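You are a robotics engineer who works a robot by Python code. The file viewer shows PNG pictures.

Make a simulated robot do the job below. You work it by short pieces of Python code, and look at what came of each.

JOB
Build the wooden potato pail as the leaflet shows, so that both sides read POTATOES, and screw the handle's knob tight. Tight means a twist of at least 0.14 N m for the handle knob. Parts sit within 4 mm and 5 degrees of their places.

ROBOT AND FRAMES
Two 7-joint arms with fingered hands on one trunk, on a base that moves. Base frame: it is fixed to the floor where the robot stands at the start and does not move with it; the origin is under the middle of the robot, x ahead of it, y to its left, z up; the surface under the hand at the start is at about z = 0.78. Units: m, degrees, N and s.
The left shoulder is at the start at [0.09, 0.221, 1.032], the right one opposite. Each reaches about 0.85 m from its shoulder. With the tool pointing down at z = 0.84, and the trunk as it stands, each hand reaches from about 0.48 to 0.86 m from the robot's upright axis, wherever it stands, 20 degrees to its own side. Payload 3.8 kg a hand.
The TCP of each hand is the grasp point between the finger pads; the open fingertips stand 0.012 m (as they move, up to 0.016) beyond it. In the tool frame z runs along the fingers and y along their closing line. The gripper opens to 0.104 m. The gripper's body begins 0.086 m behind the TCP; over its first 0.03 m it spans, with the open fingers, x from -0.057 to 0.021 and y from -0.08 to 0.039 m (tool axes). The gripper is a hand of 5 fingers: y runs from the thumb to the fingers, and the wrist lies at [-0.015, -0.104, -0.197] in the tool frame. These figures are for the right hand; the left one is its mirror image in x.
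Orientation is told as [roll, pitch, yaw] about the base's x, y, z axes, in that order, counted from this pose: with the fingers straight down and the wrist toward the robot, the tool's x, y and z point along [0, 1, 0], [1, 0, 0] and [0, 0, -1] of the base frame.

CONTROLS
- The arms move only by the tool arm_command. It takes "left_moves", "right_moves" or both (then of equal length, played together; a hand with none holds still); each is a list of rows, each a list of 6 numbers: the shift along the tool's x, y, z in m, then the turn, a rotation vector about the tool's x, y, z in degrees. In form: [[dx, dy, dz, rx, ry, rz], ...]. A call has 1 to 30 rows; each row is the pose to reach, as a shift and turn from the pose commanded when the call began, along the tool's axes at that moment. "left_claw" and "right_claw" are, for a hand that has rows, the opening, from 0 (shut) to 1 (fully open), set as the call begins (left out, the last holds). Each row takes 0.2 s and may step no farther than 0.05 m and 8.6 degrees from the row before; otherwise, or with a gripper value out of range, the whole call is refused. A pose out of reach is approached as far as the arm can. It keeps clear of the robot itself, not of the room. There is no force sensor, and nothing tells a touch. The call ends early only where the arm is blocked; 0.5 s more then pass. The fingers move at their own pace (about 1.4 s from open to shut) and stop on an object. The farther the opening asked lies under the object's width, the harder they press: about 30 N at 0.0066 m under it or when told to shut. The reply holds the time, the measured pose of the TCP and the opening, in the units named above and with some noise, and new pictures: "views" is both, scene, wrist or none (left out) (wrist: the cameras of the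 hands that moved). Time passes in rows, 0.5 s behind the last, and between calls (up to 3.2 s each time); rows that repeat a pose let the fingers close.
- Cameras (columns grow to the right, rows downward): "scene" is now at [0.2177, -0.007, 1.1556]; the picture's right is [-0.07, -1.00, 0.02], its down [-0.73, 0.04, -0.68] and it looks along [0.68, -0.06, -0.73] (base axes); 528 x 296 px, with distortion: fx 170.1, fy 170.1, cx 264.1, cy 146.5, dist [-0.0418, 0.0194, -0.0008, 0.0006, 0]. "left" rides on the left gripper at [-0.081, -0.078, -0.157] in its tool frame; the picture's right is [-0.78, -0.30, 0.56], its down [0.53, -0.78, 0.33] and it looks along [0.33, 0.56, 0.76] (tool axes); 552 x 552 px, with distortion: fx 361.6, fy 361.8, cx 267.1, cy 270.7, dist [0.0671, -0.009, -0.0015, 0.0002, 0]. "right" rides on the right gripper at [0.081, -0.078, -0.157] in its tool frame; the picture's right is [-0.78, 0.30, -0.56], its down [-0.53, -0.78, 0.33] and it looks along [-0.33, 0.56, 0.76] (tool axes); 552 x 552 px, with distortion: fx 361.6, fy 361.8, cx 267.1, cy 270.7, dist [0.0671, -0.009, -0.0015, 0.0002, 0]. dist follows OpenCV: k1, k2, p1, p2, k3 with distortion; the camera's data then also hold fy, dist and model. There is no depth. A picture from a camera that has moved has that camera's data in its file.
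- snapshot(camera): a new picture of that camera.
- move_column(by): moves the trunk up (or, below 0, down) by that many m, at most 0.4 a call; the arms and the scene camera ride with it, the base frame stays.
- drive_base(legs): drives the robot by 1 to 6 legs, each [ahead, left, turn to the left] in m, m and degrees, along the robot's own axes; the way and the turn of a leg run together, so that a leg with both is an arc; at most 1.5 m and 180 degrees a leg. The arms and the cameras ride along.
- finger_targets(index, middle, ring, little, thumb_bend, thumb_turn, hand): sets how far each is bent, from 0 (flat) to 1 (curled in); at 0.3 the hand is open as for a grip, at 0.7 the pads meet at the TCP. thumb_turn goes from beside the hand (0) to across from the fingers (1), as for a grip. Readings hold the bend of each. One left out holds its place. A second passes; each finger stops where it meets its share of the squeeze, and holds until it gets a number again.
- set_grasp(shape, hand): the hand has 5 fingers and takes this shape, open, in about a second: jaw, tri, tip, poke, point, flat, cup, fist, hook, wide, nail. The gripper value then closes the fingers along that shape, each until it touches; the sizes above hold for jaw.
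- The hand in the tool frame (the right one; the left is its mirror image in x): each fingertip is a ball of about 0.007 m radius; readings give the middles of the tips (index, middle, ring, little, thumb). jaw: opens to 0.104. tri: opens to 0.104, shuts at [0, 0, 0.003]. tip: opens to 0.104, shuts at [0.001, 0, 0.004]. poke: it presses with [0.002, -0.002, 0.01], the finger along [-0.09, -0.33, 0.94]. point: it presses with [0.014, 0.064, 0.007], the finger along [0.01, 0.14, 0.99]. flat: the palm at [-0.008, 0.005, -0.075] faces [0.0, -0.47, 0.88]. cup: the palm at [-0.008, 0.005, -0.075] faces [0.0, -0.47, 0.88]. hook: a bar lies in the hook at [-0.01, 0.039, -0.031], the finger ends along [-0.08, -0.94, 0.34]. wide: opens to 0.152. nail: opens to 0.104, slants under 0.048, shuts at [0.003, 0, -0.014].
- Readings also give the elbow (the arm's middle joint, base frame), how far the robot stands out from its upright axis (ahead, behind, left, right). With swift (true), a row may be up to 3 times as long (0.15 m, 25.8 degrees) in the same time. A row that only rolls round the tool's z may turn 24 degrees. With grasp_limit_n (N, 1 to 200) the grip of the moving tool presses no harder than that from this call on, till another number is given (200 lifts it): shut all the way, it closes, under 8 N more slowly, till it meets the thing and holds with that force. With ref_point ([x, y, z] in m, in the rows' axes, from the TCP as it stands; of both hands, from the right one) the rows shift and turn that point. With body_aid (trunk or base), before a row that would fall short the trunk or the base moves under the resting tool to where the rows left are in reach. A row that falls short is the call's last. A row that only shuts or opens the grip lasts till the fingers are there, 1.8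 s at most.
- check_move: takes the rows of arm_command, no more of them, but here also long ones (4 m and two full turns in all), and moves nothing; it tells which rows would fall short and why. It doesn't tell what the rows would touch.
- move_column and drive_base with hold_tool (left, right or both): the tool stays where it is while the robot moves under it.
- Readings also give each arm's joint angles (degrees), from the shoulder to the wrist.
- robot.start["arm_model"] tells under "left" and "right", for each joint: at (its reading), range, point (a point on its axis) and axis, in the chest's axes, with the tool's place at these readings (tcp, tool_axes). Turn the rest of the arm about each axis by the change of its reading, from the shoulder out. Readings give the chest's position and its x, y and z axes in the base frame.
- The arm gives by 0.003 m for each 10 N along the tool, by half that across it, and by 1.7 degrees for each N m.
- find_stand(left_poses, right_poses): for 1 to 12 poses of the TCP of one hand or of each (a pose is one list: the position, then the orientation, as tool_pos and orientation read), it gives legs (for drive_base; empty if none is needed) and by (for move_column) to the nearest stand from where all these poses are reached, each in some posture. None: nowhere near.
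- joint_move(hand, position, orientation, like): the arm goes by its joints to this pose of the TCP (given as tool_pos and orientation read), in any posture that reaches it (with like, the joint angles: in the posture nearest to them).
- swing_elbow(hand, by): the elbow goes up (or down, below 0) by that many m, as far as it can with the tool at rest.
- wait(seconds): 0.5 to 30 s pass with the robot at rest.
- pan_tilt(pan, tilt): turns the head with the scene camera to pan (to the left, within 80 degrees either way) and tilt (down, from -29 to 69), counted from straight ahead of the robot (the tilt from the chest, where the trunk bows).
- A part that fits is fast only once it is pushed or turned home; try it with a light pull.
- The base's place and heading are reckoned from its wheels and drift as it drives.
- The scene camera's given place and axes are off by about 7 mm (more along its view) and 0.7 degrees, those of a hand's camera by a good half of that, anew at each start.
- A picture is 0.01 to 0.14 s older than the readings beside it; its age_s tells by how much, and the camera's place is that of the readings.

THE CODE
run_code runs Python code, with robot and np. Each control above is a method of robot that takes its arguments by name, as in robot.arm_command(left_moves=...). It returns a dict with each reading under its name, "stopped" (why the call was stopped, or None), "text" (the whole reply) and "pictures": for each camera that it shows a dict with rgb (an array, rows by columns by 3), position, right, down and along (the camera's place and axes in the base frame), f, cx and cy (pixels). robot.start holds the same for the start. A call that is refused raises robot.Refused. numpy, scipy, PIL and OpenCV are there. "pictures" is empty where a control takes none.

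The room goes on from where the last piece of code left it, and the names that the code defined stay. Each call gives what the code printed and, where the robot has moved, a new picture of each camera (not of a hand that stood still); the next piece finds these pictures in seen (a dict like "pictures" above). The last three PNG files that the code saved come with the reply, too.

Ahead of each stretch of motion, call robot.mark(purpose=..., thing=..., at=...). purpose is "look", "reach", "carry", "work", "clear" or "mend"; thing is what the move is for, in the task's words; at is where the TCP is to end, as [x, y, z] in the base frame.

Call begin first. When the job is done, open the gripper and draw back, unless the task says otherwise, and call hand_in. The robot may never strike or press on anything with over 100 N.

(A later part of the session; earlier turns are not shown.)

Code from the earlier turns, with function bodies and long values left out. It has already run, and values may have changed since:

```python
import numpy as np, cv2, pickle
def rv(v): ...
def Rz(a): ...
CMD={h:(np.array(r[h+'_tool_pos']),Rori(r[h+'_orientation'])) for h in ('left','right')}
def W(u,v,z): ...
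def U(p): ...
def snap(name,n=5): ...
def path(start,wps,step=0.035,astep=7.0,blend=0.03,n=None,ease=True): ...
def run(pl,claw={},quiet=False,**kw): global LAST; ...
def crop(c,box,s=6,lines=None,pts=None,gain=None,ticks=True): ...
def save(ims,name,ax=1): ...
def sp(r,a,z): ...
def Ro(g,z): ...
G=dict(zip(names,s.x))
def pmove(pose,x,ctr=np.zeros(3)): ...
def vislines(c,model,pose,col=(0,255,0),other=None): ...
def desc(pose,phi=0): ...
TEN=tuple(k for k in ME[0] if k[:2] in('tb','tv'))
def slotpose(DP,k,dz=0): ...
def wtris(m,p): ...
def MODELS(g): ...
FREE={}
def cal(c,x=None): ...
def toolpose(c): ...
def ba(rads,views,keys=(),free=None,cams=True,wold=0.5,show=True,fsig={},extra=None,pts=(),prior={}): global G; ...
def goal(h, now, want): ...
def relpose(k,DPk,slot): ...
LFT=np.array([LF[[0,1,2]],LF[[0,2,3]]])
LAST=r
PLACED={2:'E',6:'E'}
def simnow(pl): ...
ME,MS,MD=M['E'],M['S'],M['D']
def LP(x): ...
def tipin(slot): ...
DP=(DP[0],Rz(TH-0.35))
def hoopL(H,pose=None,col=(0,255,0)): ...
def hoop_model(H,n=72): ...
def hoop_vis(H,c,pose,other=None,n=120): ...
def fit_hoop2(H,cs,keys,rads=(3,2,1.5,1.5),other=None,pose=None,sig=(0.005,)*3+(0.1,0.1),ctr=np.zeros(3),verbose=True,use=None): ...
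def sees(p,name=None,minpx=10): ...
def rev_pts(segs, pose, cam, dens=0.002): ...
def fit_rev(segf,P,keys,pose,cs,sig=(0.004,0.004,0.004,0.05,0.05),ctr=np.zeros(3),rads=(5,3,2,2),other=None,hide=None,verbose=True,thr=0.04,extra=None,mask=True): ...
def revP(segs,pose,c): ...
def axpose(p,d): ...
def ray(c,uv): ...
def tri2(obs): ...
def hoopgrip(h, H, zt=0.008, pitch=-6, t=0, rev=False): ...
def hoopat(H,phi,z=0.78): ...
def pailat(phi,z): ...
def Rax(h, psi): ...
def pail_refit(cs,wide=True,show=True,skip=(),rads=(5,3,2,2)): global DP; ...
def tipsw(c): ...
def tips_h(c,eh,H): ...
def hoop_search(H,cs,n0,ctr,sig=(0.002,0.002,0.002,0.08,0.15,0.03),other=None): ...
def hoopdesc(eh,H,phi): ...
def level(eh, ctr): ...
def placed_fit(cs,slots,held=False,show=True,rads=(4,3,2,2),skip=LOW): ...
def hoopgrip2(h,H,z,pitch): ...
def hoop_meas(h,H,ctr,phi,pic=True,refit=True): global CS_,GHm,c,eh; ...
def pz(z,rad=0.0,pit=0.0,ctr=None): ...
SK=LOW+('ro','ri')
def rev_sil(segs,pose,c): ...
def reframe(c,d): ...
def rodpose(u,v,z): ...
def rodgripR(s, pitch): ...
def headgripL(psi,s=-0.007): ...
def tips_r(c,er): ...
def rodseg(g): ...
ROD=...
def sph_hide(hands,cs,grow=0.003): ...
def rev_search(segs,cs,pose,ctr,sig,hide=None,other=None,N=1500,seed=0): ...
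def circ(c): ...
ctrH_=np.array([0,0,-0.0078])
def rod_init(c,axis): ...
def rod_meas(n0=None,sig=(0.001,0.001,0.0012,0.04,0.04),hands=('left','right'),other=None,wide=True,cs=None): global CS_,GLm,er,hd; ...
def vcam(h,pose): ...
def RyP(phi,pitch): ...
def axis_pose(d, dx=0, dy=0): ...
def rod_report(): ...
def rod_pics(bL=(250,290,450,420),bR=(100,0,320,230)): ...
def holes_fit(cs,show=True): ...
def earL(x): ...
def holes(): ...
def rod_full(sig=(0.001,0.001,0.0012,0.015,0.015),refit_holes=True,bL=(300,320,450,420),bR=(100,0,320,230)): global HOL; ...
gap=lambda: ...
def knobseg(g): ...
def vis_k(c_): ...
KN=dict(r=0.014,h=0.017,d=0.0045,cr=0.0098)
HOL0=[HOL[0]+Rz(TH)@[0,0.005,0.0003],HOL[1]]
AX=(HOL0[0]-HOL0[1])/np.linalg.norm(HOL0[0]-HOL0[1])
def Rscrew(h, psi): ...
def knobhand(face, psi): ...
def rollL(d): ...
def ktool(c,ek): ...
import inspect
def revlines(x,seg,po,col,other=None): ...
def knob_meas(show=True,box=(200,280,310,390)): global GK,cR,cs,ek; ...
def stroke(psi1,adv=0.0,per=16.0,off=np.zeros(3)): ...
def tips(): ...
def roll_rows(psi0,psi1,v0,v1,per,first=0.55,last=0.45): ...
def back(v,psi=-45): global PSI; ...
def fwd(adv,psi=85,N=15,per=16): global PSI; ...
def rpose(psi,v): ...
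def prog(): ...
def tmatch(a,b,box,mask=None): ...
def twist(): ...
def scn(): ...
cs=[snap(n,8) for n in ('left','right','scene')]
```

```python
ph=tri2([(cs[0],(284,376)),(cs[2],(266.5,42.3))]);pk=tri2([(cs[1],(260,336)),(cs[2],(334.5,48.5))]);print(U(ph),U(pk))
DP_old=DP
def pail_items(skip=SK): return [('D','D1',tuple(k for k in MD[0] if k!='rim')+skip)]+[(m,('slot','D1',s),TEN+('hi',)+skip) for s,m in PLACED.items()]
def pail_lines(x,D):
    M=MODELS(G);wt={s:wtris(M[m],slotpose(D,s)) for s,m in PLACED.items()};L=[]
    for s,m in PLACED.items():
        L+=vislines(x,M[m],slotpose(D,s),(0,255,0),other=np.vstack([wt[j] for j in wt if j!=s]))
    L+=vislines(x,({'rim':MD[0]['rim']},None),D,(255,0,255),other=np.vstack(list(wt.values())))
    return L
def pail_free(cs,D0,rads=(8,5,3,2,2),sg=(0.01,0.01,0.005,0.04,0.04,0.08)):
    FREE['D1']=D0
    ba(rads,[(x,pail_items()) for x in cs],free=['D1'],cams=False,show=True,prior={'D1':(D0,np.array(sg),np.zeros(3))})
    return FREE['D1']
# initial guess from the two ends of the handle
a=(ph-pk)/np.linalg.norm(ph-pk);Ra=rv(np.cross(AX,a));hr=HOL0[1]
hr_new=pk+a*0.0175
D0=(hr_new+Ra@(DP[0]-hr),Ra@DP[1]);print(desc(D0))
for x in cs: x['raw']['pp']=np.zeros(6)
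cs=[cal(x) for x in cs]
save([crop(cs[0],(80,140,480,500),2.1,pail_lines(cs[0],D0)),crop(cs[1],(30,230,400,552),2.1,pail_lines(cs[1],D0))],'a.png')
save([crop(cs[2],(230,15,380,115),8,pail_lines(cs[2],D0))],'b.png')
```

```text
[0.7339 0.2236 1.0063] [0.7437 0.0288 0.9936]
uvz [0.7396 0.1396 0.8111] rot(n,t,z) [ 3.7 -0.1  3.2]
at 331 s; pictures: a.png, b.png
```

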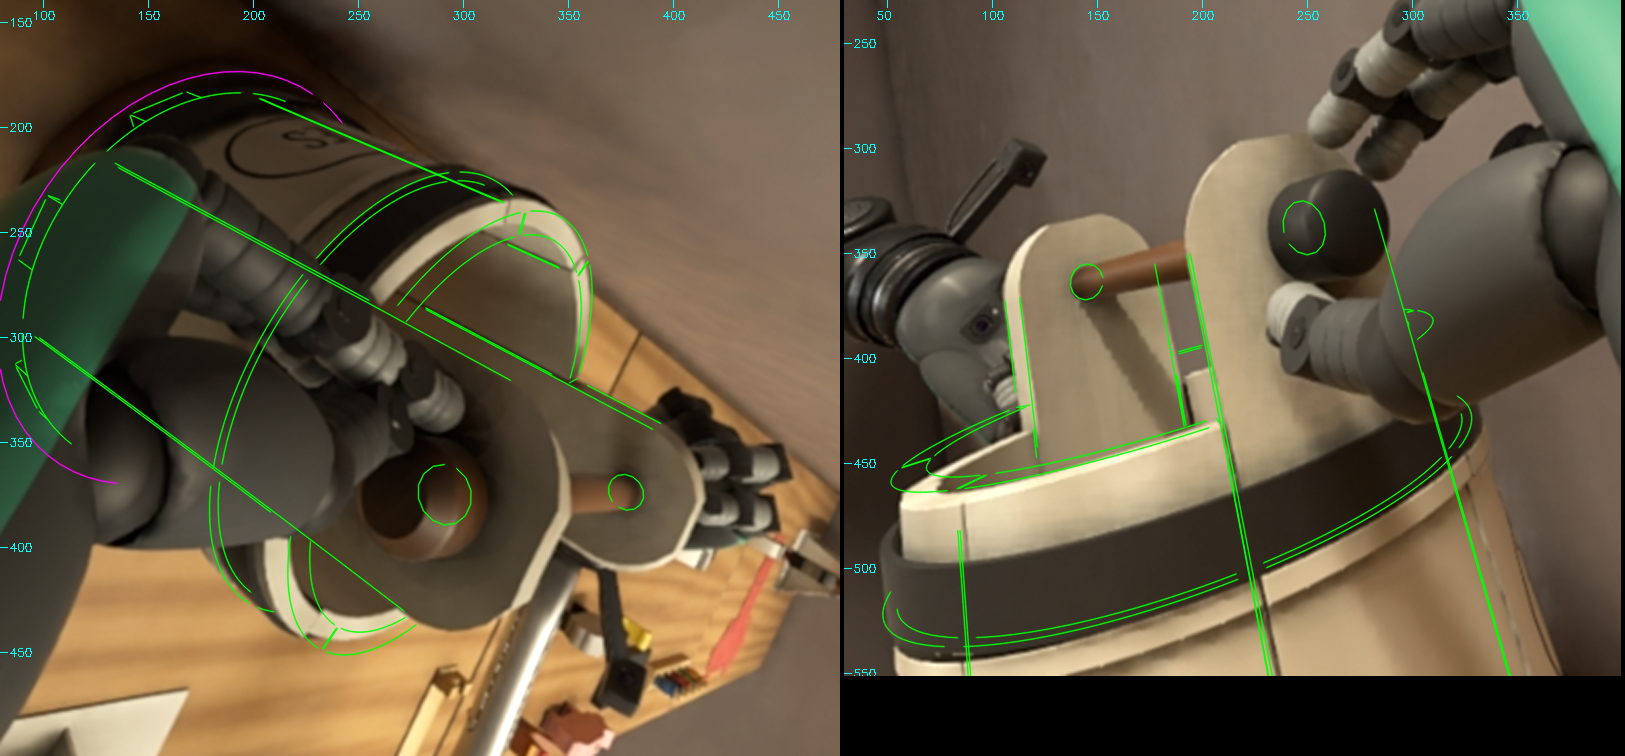

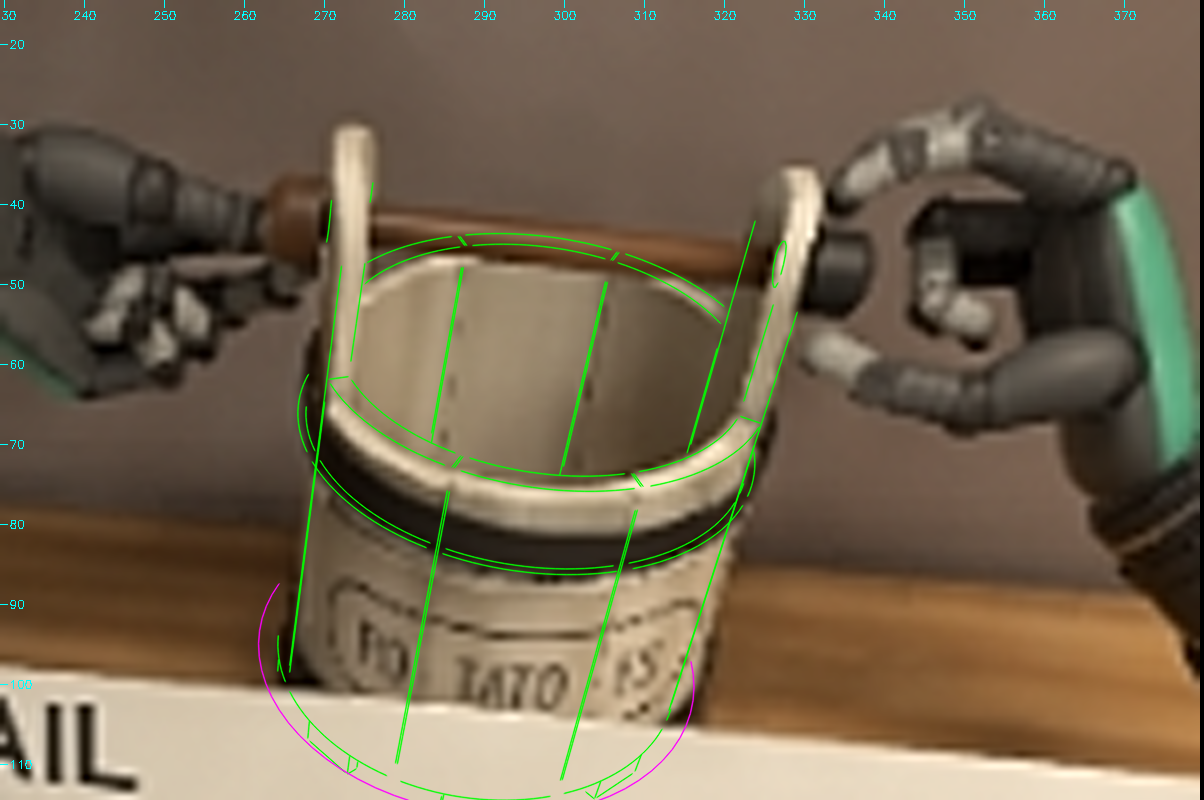

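```python
D0=(W(0.7400,0.1295,0.8048),Rz(3)@DP_old[1])
FREE['D1']=D0
it=[x for x in pail_items() if x[1]!=('slot','D1',6)]
s6=slotpose(D0,6);FREE['p6']=(s6[0]+[0,0,0.011],s6[1]);it.append((PLACED[6],'p6',TEN+SK))
ba((8,5,3,2,2),[(x,it) for x in cs],free=['D1','p6'],cams=False,show=True,prior={'D1':(D0,np.array([0.01,0.01,0.002,0.015,0.015,0.08]),np.zeros(3)),'p6':(FREE['p6'],np.array([0.006,0.006,0.004,0.02,0.03,0.06]),np.zeros(3))})
cs=[cal(x) for x in cs];D1=FREE['D1'];relpose('p6',D1,6)
def pail_lines(x,D,own={}):
    M=MODELS(G);ps={s:own.get(s,slotpose(D,s)) for s in PLACED};wt={s:wtris(M[m],ps[s]) for s,m in PLACED.items()};L=[]
    for s,m in PLACED.items():
        L+=vislines(x,M[m],ps[s],(0,255,0) if s not in own else (0,255,255),other=np.vstack([wt[j] for j in wt if j!=s]))
    L+=vislines(x,({'rim':MD[0]['rim']},None),D,(255,0,255),other=np.vstack(list(wt.values())))
    return L
own={6:FREE['p6']}
save([crop(cs[0],(80,140,480,500),2.1,pail_lines(cs[0],D1,own)),crop(cs[1],(30,230,400,552),2.1,pail_lines(cs[1],D1,own))],'a.png')
save([crop(cs[2],(230,15,380,115),8,pail_lines(cs[2],D1,own))],'b.png')
print({k:round(float(v),4) for k,v in G.items()})
```

```text
[('l', 305, 0.29, 1.3), ('r', 306, 0.39, 1.0), ('s', 307, 0.37, 0.2)]
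D1 uvz [0.7408 0.1317 0.805 ] rot(n,t,z) [ 0.2 -0.   3.4] sd [0.5 0.5 0.4] [0.1 0.1 0.1]
p6 uvz [0.737  0.2177 0.8145] rot(n,t,z) [  0.8   0.2 -86.9] sd [3.  1.3 0.5] [0.4 0.9 0.8]
p6 tip in slot frame mm [ 4.1  1.4 -3. ] shoulder [4.1 1.3 9.2] rot [ 0.8  0.  -0.3]
{'Ro': 0.0942, 'T': 0.0086, 'al': 22.2814, 'H': 0.1489, 'Hr': 0.1174, 'Wr': 0.0032, 'Hh': 0.1894, 'uR': 0.5755, 'vR': -0.1307, 'uL': 0.5779, 'vL': 0.3187, 'dv': 0.0899, 'z0': 0.8031, 'yR': -0.3004, 'yL': -0.3876, 'k': 0.0457, 'He': 0.224, 'tw': 0.0275, 'tt': 0.0057, 'tl': 0.0121, 'rh': 0.0075, 'sw': 0.029, 'st': 0.007, 'RS': 0.0902, 'Rd': 0.1036, 'du': 0.7457, 'dvv': 0.1272, 'dz': 0.8048, 'dyaw': -0.3463, 'ox': 0.0002, 'oy': 0.0001, 'oa': 0.0969, 'tb': 0.0}
at 331 s; pictures: a.png, b.png
```

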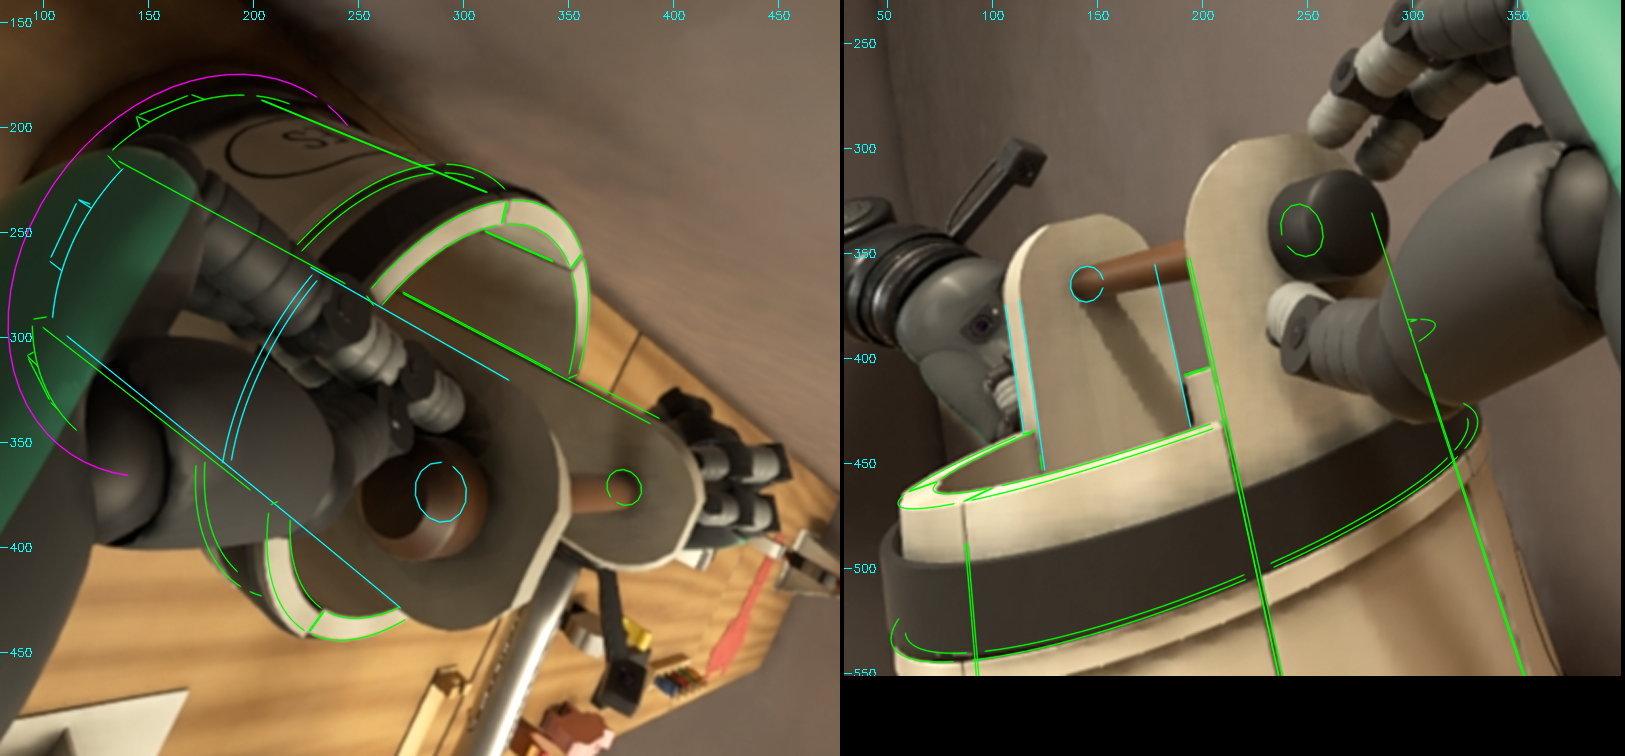

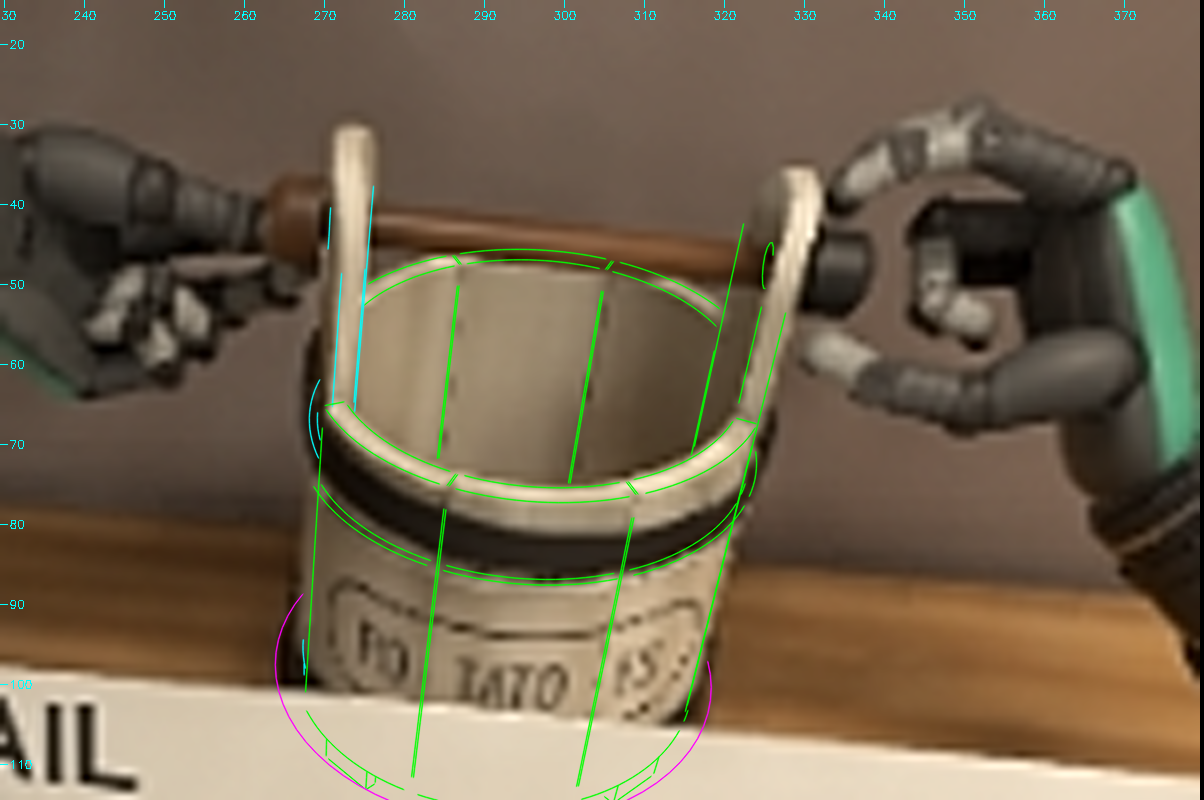

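```python
DP=D1
hd=sph_hide(('left','right'),cs,0.0)
def tris_own(own):
    M=MODELS(G);return np.vstack([wtris(M[m],own.get(s,slotpose(DP,s))) for s,m in PLACED.items()])
oth=np.vstack([tris_own(own),LFT])
n0=axpose(ph-a*0.0085,-a)
_,er=fit_rev(rodseg,ROD,[],n0,cs,sig=(0.003,0.003,0.003,0.03,0.03),rads=(5,3,2,2),ctr=ctrH_,hide=hd,other=oth)
_,ek=fit_rev(knobseg,KN,[],axpose(pk+a*0.010,-a),[cs[1],cs[2]],sig=(0.002,0.002,0.002,0.02,0.02),ctr=np.array([0,0,0.01]),rads=(4,3,2,2),mask=False)
print('head shoulder to knob face',np.linalg.norm(er[0]-ek[0]))
def hole(p): return p[0]+p[1]@sp(Ro(G,G['Hh'])-G['T']/2,0,G['Hh'])
for k in (6,2):
    hk=hole(slotpose(DP,k));s=(hk-er[0])@er[1][:,2];print(k,'nominal hole',U(hk).round(4),'rod there',U(er[0]+er[1][:,2]*s).round(4),'s',round(s,4))
print('L tips',tips_r(cs[0],er))
save([crop(cs[0],(220,290,420,450),4,revlines(cs[0],rodseg(ROD),er,(0,255,0),oth)),crop(cs[1],(100,280,300,440),4,revlines(cs[1],rodseg(ROD),er,(0,255,0),oth)+revlines(cs[1],knobseg(KN),ek,(0,255,255)))],'a.png')
save([crop(cs[0],(70,150,280,270),7,gain=5)],'b.png')
```

```text
{} o [0.7338 0.2163 1.0051] axis [ 0.0573 -0.9959 -0.0698] sd [0.2 0.2 0.6 2.6 2.2] [52, 57, 181]
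{} o [0.7445 0.0397 0.9928] axis [ 0.0428 -0.9974 -0.0575] sd [ 0.4  0.1  0.5 12.7 18.8] [76, 73]
head shoulder to knob face 0.17739653397138197
6 nominal hole [0.736  0.2123 0.9947] rod there [0.7341 0.2115 1.0047] s 0.0049
2 nominal hole [0.7455 0.0496 0.994 ] rod there [0.7434 0.0495 0.9934] s 0.1675
L tips [[21.7, -7.5, -4.2], [7.6, -19.5, -5.1], [17.5, -17.4, -9.3]]
at 331 s; pictures: a.png, b.png
```

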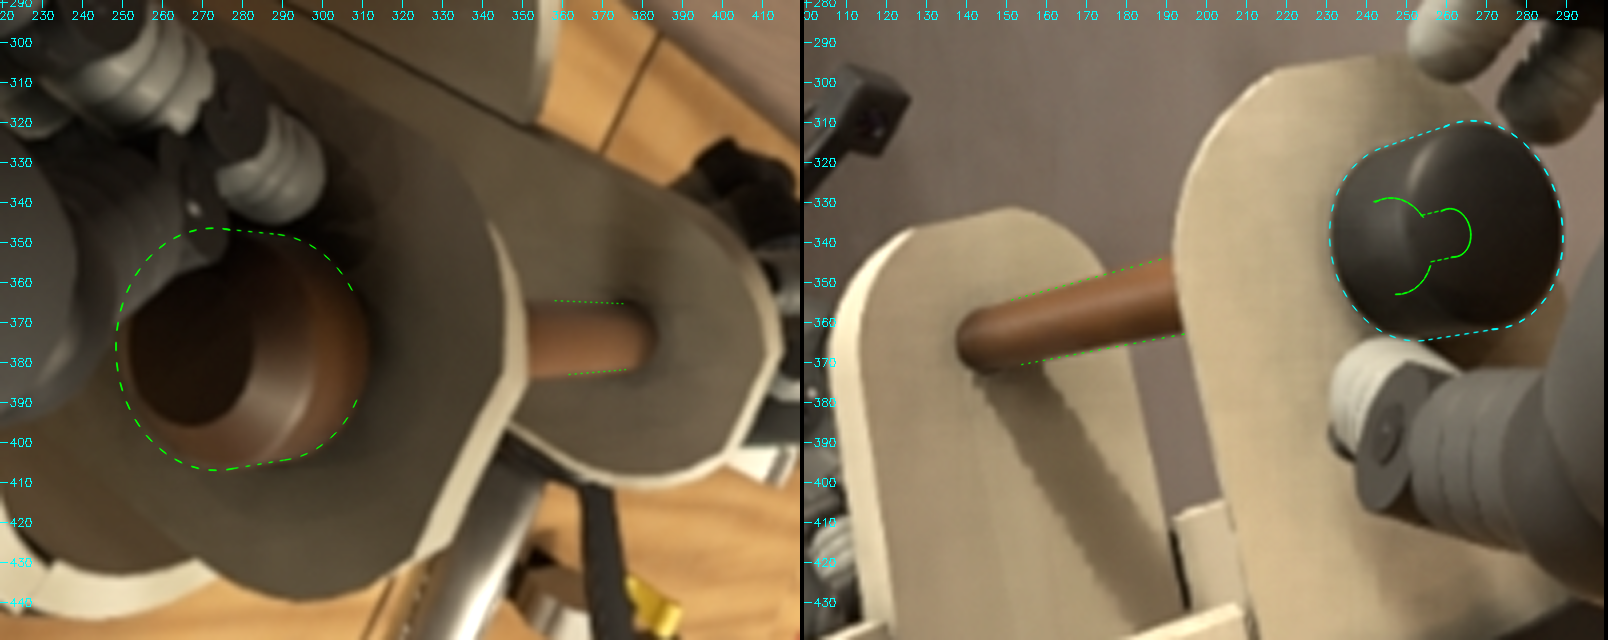

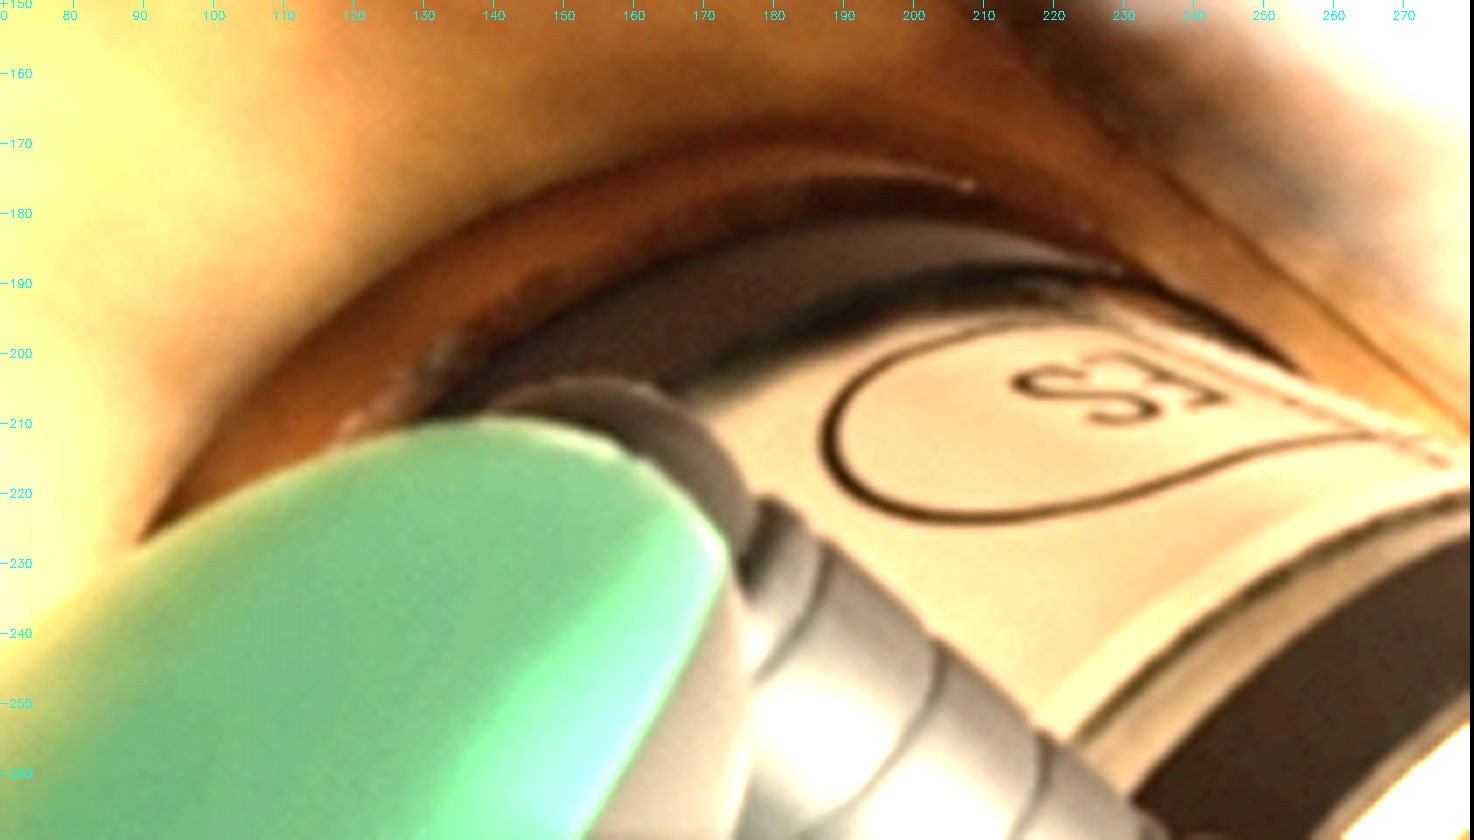

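```python
p0,R0=CMD['left'];dW=lambda u,v,z:W(u,v,z)-W(0,0,0)
pl=path(CMD['left'],[(p0+dW(0.001,0.0005,-0.013),R0)],step=0.003)+path((p0+dW(0.001,0.0005,-0.013),R0),[(p0+dW(0.003,0.028,-0.016),R0)],step=0.012)
simnow({'left':pl})
robot.mark(purpose='mend',thing='left ear stave',at=[float(x) for x in pl[-1][0]])
r=run({'left':pl})
cs=[snap(n,8) for n in ('left','right','scene')]
save([crop(cs[0],(80,140,480,500),2.1),crop(cs[1],(30,230,400,552),2.1)],'a.png')
save([crop(cs[2],(230,15,380,115),8)],'b.png')
```

```text
left 10 err 0.0002 q [83, 41, -75, 61, 134, -53, 68] elbow [0.36 0.53 1.07] arm clr (0.044, 4) hand clr (0.184, 0) margin (30, 5, 7)
left uvz [0.7497 0.2551 0.9768] err mm [-0.9  1.7  0.2] deg [ 0.   0.1 -0.1] open 0.0 q [ 82.  41. -75.  62. 134. -53.  69.] elb [0.36 0.54 1.07]
right uvz [0.7434 0.0268 0.9951] err mm [-0.4  0.3  2.6] deg [-0.  0.  0.] open 0.0376 q [ 56.  13. -10.  40. 136. -72. -58.] elb [ 0.36 -0.14  0.96]
at 344 s; pictures: scene, left, a.png, b.png
```

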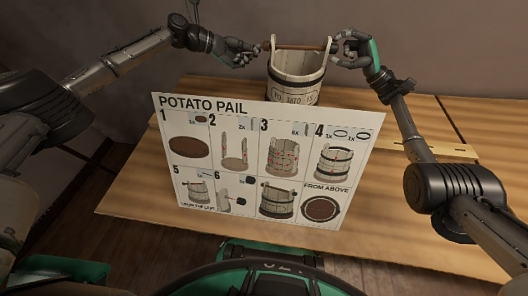

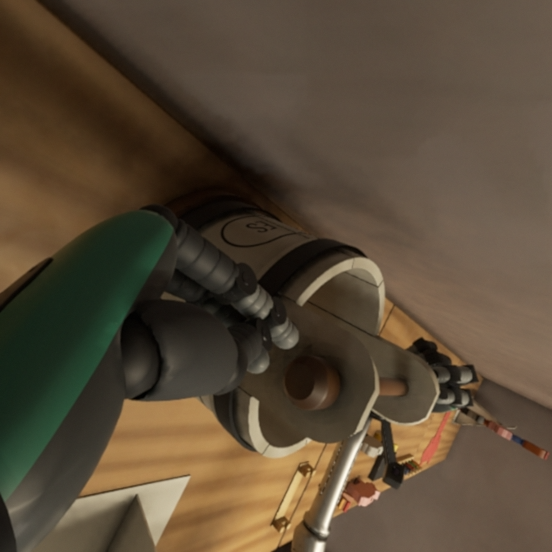

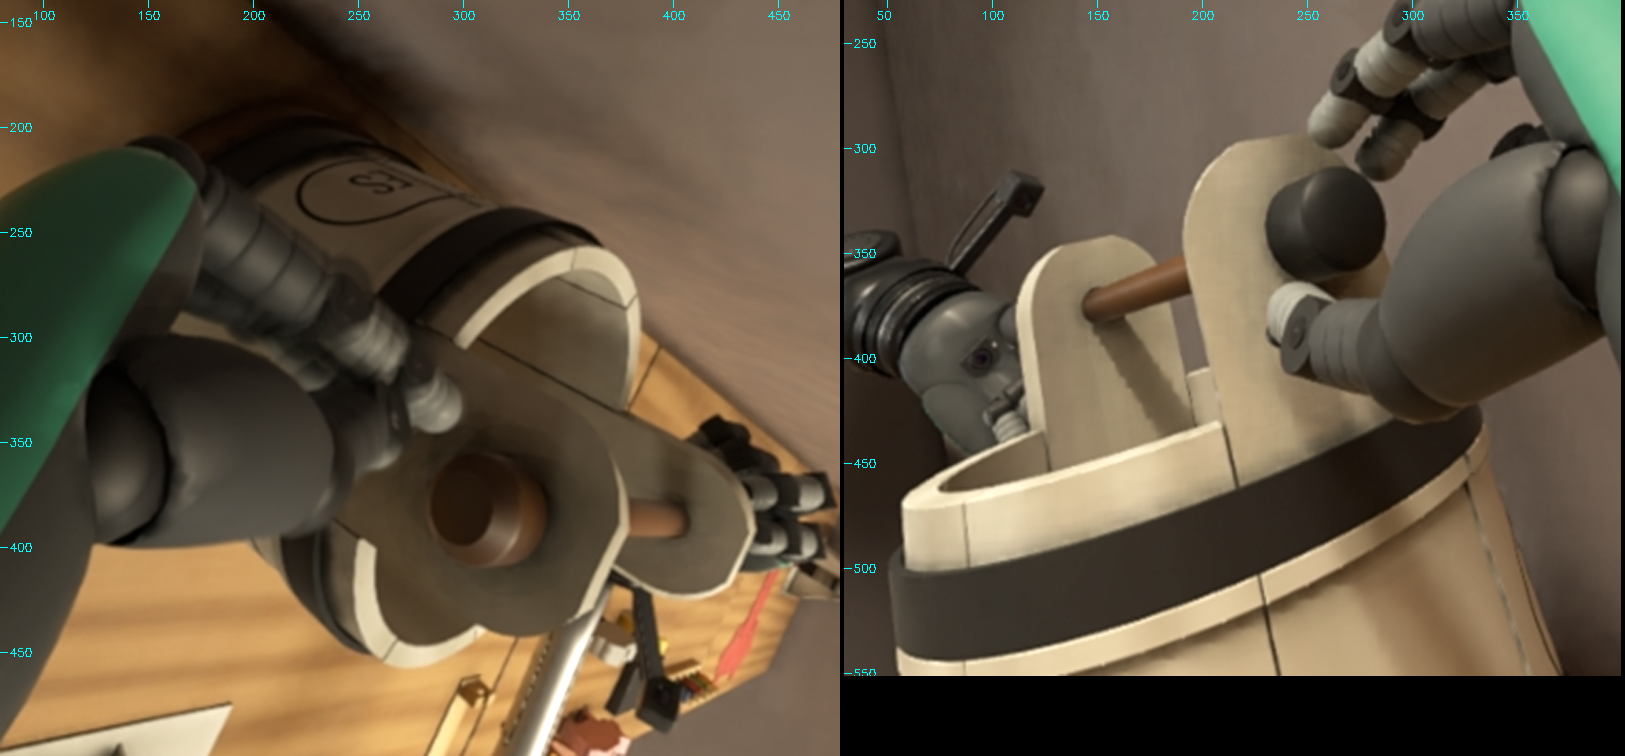

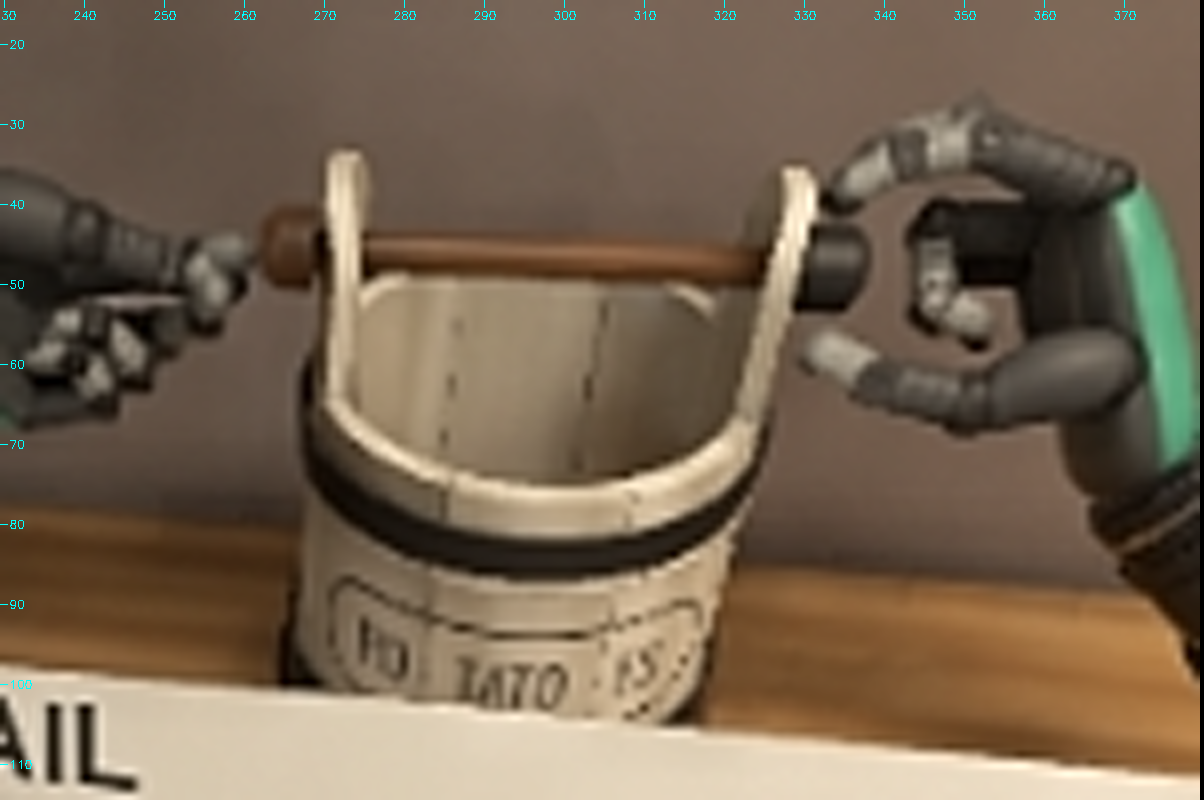

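```python
def ears_fit(cs,sg=(0.0006,0.0006,0.0015,0.008,0.025,0.02),rads=(4,3,2,1.5)):
    it=[('D','D1',tuple(k for k in MD[0] if k!='rim')+SK)];pr={}
    for s,m in PLACED.items():
        if s in (2,6):
            k='p%d'%s;FREE[k]=slotpose(DP,s);it.append((m,k,TEN+SK));pr[k]=(slotpose(DP,s),np.array(sg),np.zeros(3))
        else: it.append((m,('slot','D1',s),TEN+SK))
    FREE['D1']=DP
    ba(rads,[(x,it) for x in cs],free=list(pr),cams=False,prior=pr,show=False)
    for k in (6,2): relpose('p%d'%k,DP,k);print('   hole',U(hole(FREE['p%d'%k])).round(4),'nominal',U(hole(slotpose(DP,k))).round(4))
def state(cs_,wide=False,hands=('left','right'),rodcams=(0,1,2),knob=True):
    global cs,er,ek,own,oth
    cs=cs_;pail_refit(cs,wide=wide,skip=SK,rads=(4,3,2,2));cs=[cal(x) for x in cs];ears_fit(cs);cs=[cal(x) for x in cs]
    own={k:FREE['p%d'%k] for k in (2,6)};oth=np.vstack([tris_own(own),LFT]);hL,hR=hole(own[6]),hole(own[2]);a=(hL-hR)/np.linalg.norm(hL-hR)
    hd=sph_hide(hands,cs,0.0)
    _,er=fit_rev(rodseg,ROD,[],axpose(hL+a*0.005-[0,0,0.0005],-a),[cs[i] for i in rodcams],sig=(0.001,0.001,0.002,0.008,0.008),rads=(4,3,2,2),ctr=ctrH_,hide=hd,other=oth)
    if knob:
        _,ek=fit_rev(knobseg,KN,[],(er[0]+er[1][:,2]*0.1755,er[1]),[cs[1],cs[2]],sig=(0.001,0.001,0.002,0.01,0.01),ctr=np.array([0,0,0.01]),rads=(4,3,2,2),mask=False,other=oth)
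        print('length',round(np.linalg.norm(er[0]-ek[0])*1e3,1),'head gap',round(((er[0]-hL)@a-G['T']/2)*1e3,1),'knob gap',round(((hR-ek[0])@a-G['T']/2)*1e3,1))
DP=(np.r_[DP[0][:2],G['dz']],Rz(np.degrees(np.arctan2(DP[1][1,0],DP[1][0,0]))))
state(cs,wide=True)
def show3(bl=(230,230,460,460),br=(100,270,310,480)):
    save([crop(cs[0],bl,3.4,pail_lines(cs[0],DP,own)+revlines(cs[0],rodseg(ROD),er,(255,0,0),oth)),crop(cs[1],br,3.7,pail_lines(cs[1],DP,own)+revlines(cs[1],rodseg(ROD),er,(255,0,0),oth)+revlines(cs[1],knobseg(KN),ek,(255,255,0)))],'a.png')
show3()
```

```text
[('l', 308, 0.31, 1.2), ('r', 309, 0.41, 1.1), ('s', 310, 0.43, 0.1)]
D1 uvz [0.7406 0.1306 0.8048] rot(n,t,z) [0.  0.  2.3] sd [0.5 0.4 0.2] [0.  0.  0.1]
p6 tip in slot frame mm [ -0.1   0.2 -11.7] shoulder [-0.   0.2  0.4] rot [-0.   0.4 -0.1]
   hole [0.7376 0.2107 0.9945] nominal [0.7374 0.212  0.9942]
p2 tip in slot frame mm [ -0.1   0.4 -12.7] shoulder [-0.1  0.4 -0.5] rot [ 0.  -0.2  0. ]
   hole [0.7436 0.0485 0.9937] nominal [0.7439 0.0492 0.9942]
{} o [0.7372 0.216  0.9937] axis [ 0.0412 -0.9991 -0.0033] sd [0.2 0.2 0.4 2.3 2. ] [79, 57, 183]
{} o [0.7443 0.0415 0.9932] axis [ 0.0399 -0.9992  0.0012] sd [0.4 0.1 0.5 8.4 9.9] [75, 55]
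length 174.7 head gap 1.1 knob gap 2.7
at 344 s; pictures: a.png
```

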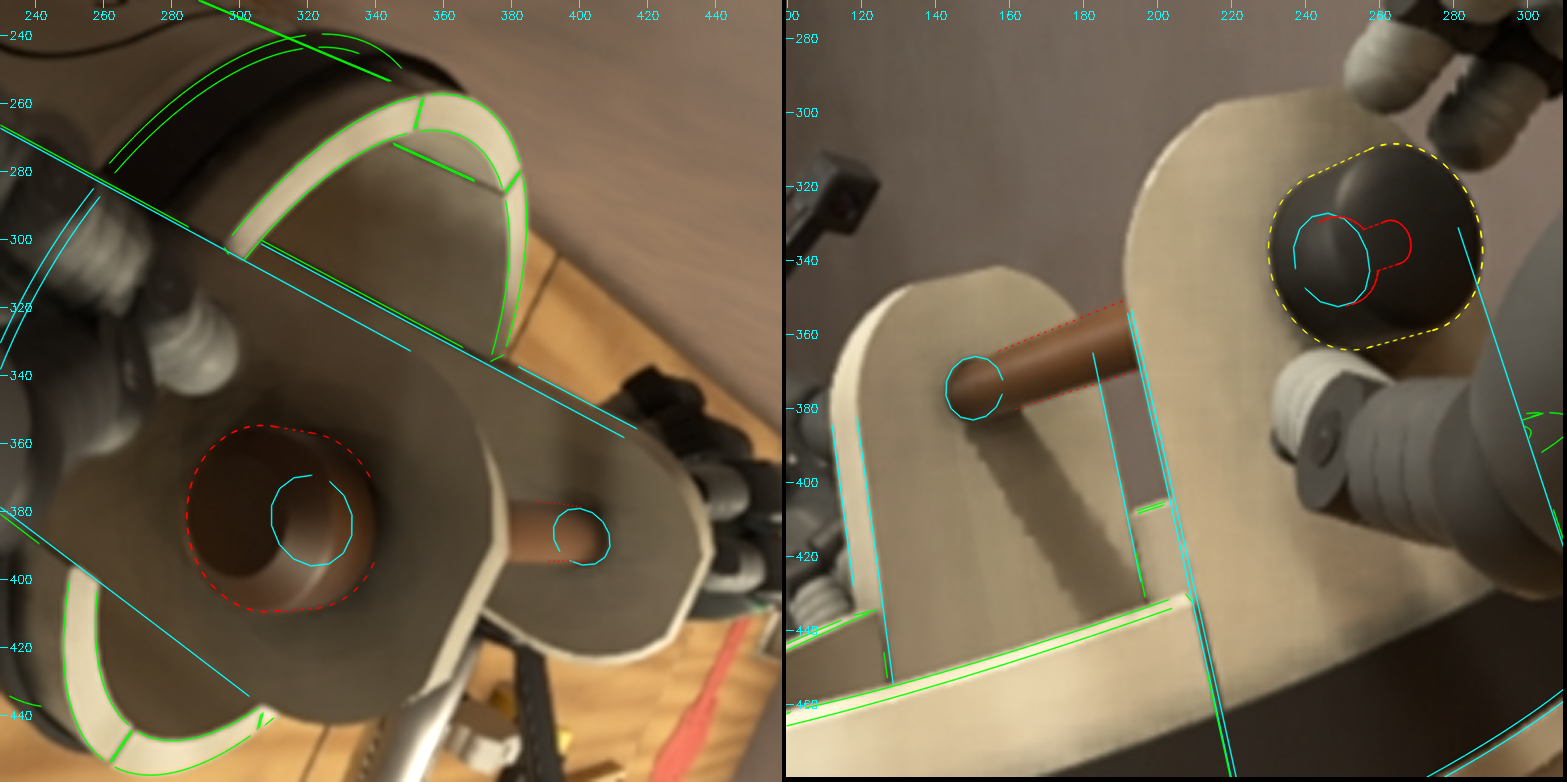

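```python
AX=-er[1][:,2].copy();AX[2]=0.0015;AX/=np.linalg.norm(AX);print(U(AX))
tL=(er[0]+AX*0.012,Rscrew('left',55));tL=(tL[0]+tL[1]@[0,0.001,0],tL[1])
kf=er[0]-AX*0.1747
tR=(kf-AX*0.013,Rscrew('right',-45))
gL=goal('left',toolpose(cs[0]),tL);gR=goal('right',toolpose(cs[1]),tR)
print(U(gL[0]),U(tL[0]),U(gR[0]),U(tR[0]))
gR=(0.5*(gR[0]+tR[0])-[0,0,0.0003],tR[1]);gL=(gL[0],tL[1])
plL=[CMD['left']]+path(CMD['left'],[(gL[0]+AX*0.026,gL[1]),gL],step=0.009,blend=0.008)
plR=path(CMD['right'],[gR],n=len(plL))
simnow({'left':plL,'right':plR})
robot.mark(purpose='mend',thing='handle rod',at=[float(x) for x in gL[0]])
r=run({'left':plL,'right':plR},claw={'left':0.38});PSI=-45
state([snap(n,8) for n in ('left','right','scene')])
print('L tips',tips_r(cs[0],er),'R tips',tips_r(cs[1],ek));print(ktool(cs[1],ek));p,R=toolpose(cs[0]);print('head in tool',(R.T@(er[0]-p)*1e3).round(1))
show3()
```

```text
[-0.0412  0.9991  0.0015]
[0.7392 0.2274 0.9928] [0.7373 0.228  0.9929] [0.745  0.0287 0.9922] [0.7449 0.0285 0.9934]
left 8 err 0.0002 q [86, 44, -79, 73, 128, -45, 81] elbow [0.35 0.55 1.08] arm clr (0.052, 7) hand clr (0.165, 7) margin (30, 5, 0)
right 8 err 0.0002 q [57, 14, -11, 38, 136, -72, -53] elbow [ 0.37 -0.14  0.96] arm clr (0.054, 0) hand clr (0.195, 0) margin (28, 5, 0)
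left uvz [0.7371 0.2294 0.9933] err mm [-2.1  1.9  0.5] deg [-0.3  0.3  0.1] open 0.04 q [ 85.  45. -78.  74. 127. -45.  81.] elb [0.35 0.55 1.08]
right uvz [0.7449 0.029  0.9934] err mm [-0.1  0.4  0.9] deg [-0.1 -0.  -0.1] open 0.0376 q [ 57.  14. -11.  39. 136. -72. -52.] elb [ 0.37 -0.14  0.96]
[('l', 311, 0.43, 1.2), ('r', 312, 0.42, 1.2), ('s', 313, 0.44, 0.2)]
D1 uvz [0.7405 0.1306 0.8048] rot(n,t,z) [ 0.  -0.   2.1] sd [0.4 0.4 0.2] [0.  0.  0.1]
p6 tip in slot frame mm [ -0.   -0.  -12.3] shoulder [-0.  -0.  -0.2] rot [0.1 0.1 0.2]
   hole [0.7372 0.2118 0.994 ] nominal [0.7374 0.212  0.9942]
p2 tip in slot frame mm [ -0.4  -0.4 -12.5] shoulder [-0.4 -0.4 -0.4] rot [-0.2  0.1 -0.6]
   hole [0.7434 0.0492 0.9938] nominal [0.7435 0.0491 0.9942]
{} o [0.7366 0.2162 0.993 ] axis [ 0.0416 -0.9991  0.003 ] sd [0.1 0.2 0.3 2.2 1.5] [80, 56, 167]
{} o [0.7441 0.0432 0.9929] axis [ 0.0407 -0.9992  0.0045] sd [0.4 0.1 0.5 8.6 9.9] [75, 53]
length 173.2 head gap 0.1 knob gap 1.7
L tips [[24.0, -17.4, -9.2], [10.0, -25.7, -9.5], [-14.6, 23.2, -10.3]] R tips [[12.3, 24.3, 9.0], [25.5, 11.9, 8.3], [-17.9, -19.1, 10.0]]
knob face in tool mm [ 0.5  0.1 12.9] tilt [-0.3 -0.2]
head in tool [ 1.3 -0.2 12.9]
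at 346 s; pictures: scene, right, left, a.png
```

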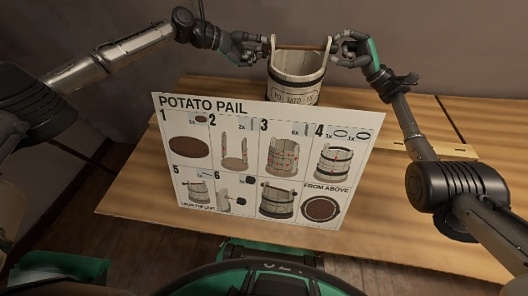

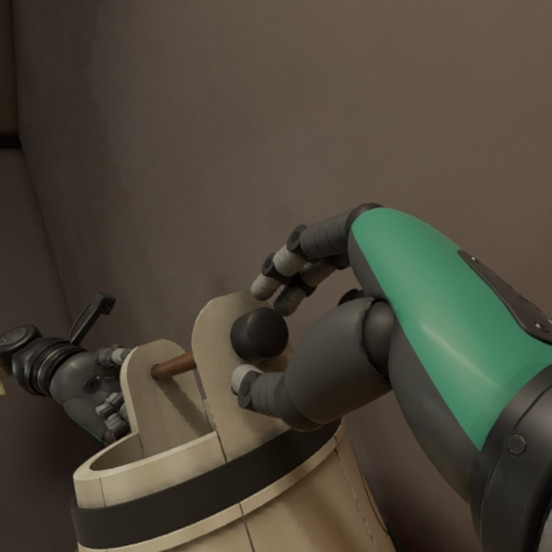

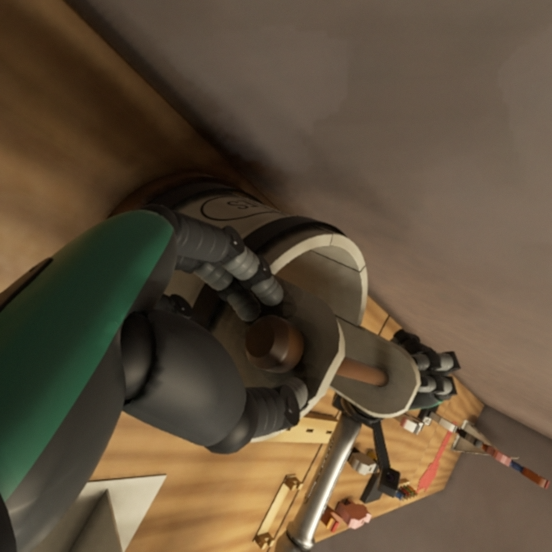

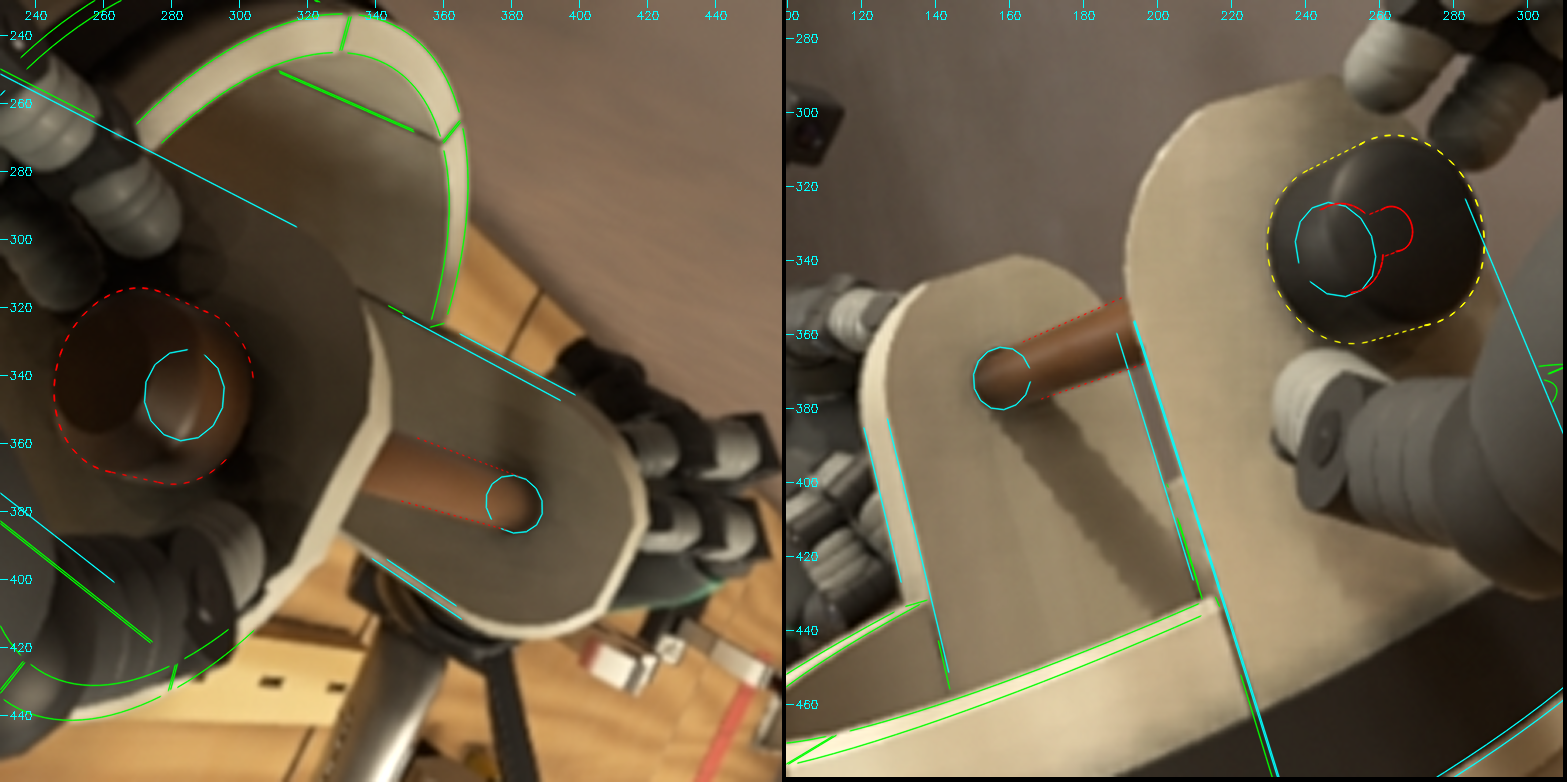

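```python
gL=(CMD['left'][0]+CMD['left'][1]@[0.0013,0,0.0006],CMD['left'][1])
robot.mark(purpose='work',thing='handle knob',at=[float(x) for x in CMD['right'][0]])
r=run({'left':[gL,gL,gL,gL],'right':[CMD['right']]*4},claw={'left':0,'right':0},grasp_limit_n=30);tips()
c0=snap('left',12);c0R=snap('right',8);print(twist())
save([crop(c0,(0,0,552,552),1.6),crop(c0R,(0,0,552,552),1.4)],'a.png')
```

```text
left uvz [0.7371 0.2291 0.9924] err mm [-1.   2.3  0.4] deg [-0.3  0.4  0.2] open 0.0234 q [ 85.  45. -78.  74. 127. -45.  82.] elb [0.35 0.55 1.08]
right uvz [0.7451 0.0295 0.9936] err mm [0.1 0.8 1.1] deg [-0.  0.  0.] open 0.0215 q [ 57.  14. -11.  39. 136. -72. -52.] elb [ 0.37 -0.14  0.96]
R [[8.3, 14.3, 4.0], [-9.6, 15.6, 3.4], [0.1, -18.0, 1.5]] L [[-8.9, 16.5, 4.6], [7.7, 15.9, 4.4], [-0.4, -21.1, 2.6]]
[0.39, 0.0]
at 347 s; pictures: scene, right, left, a.png
```

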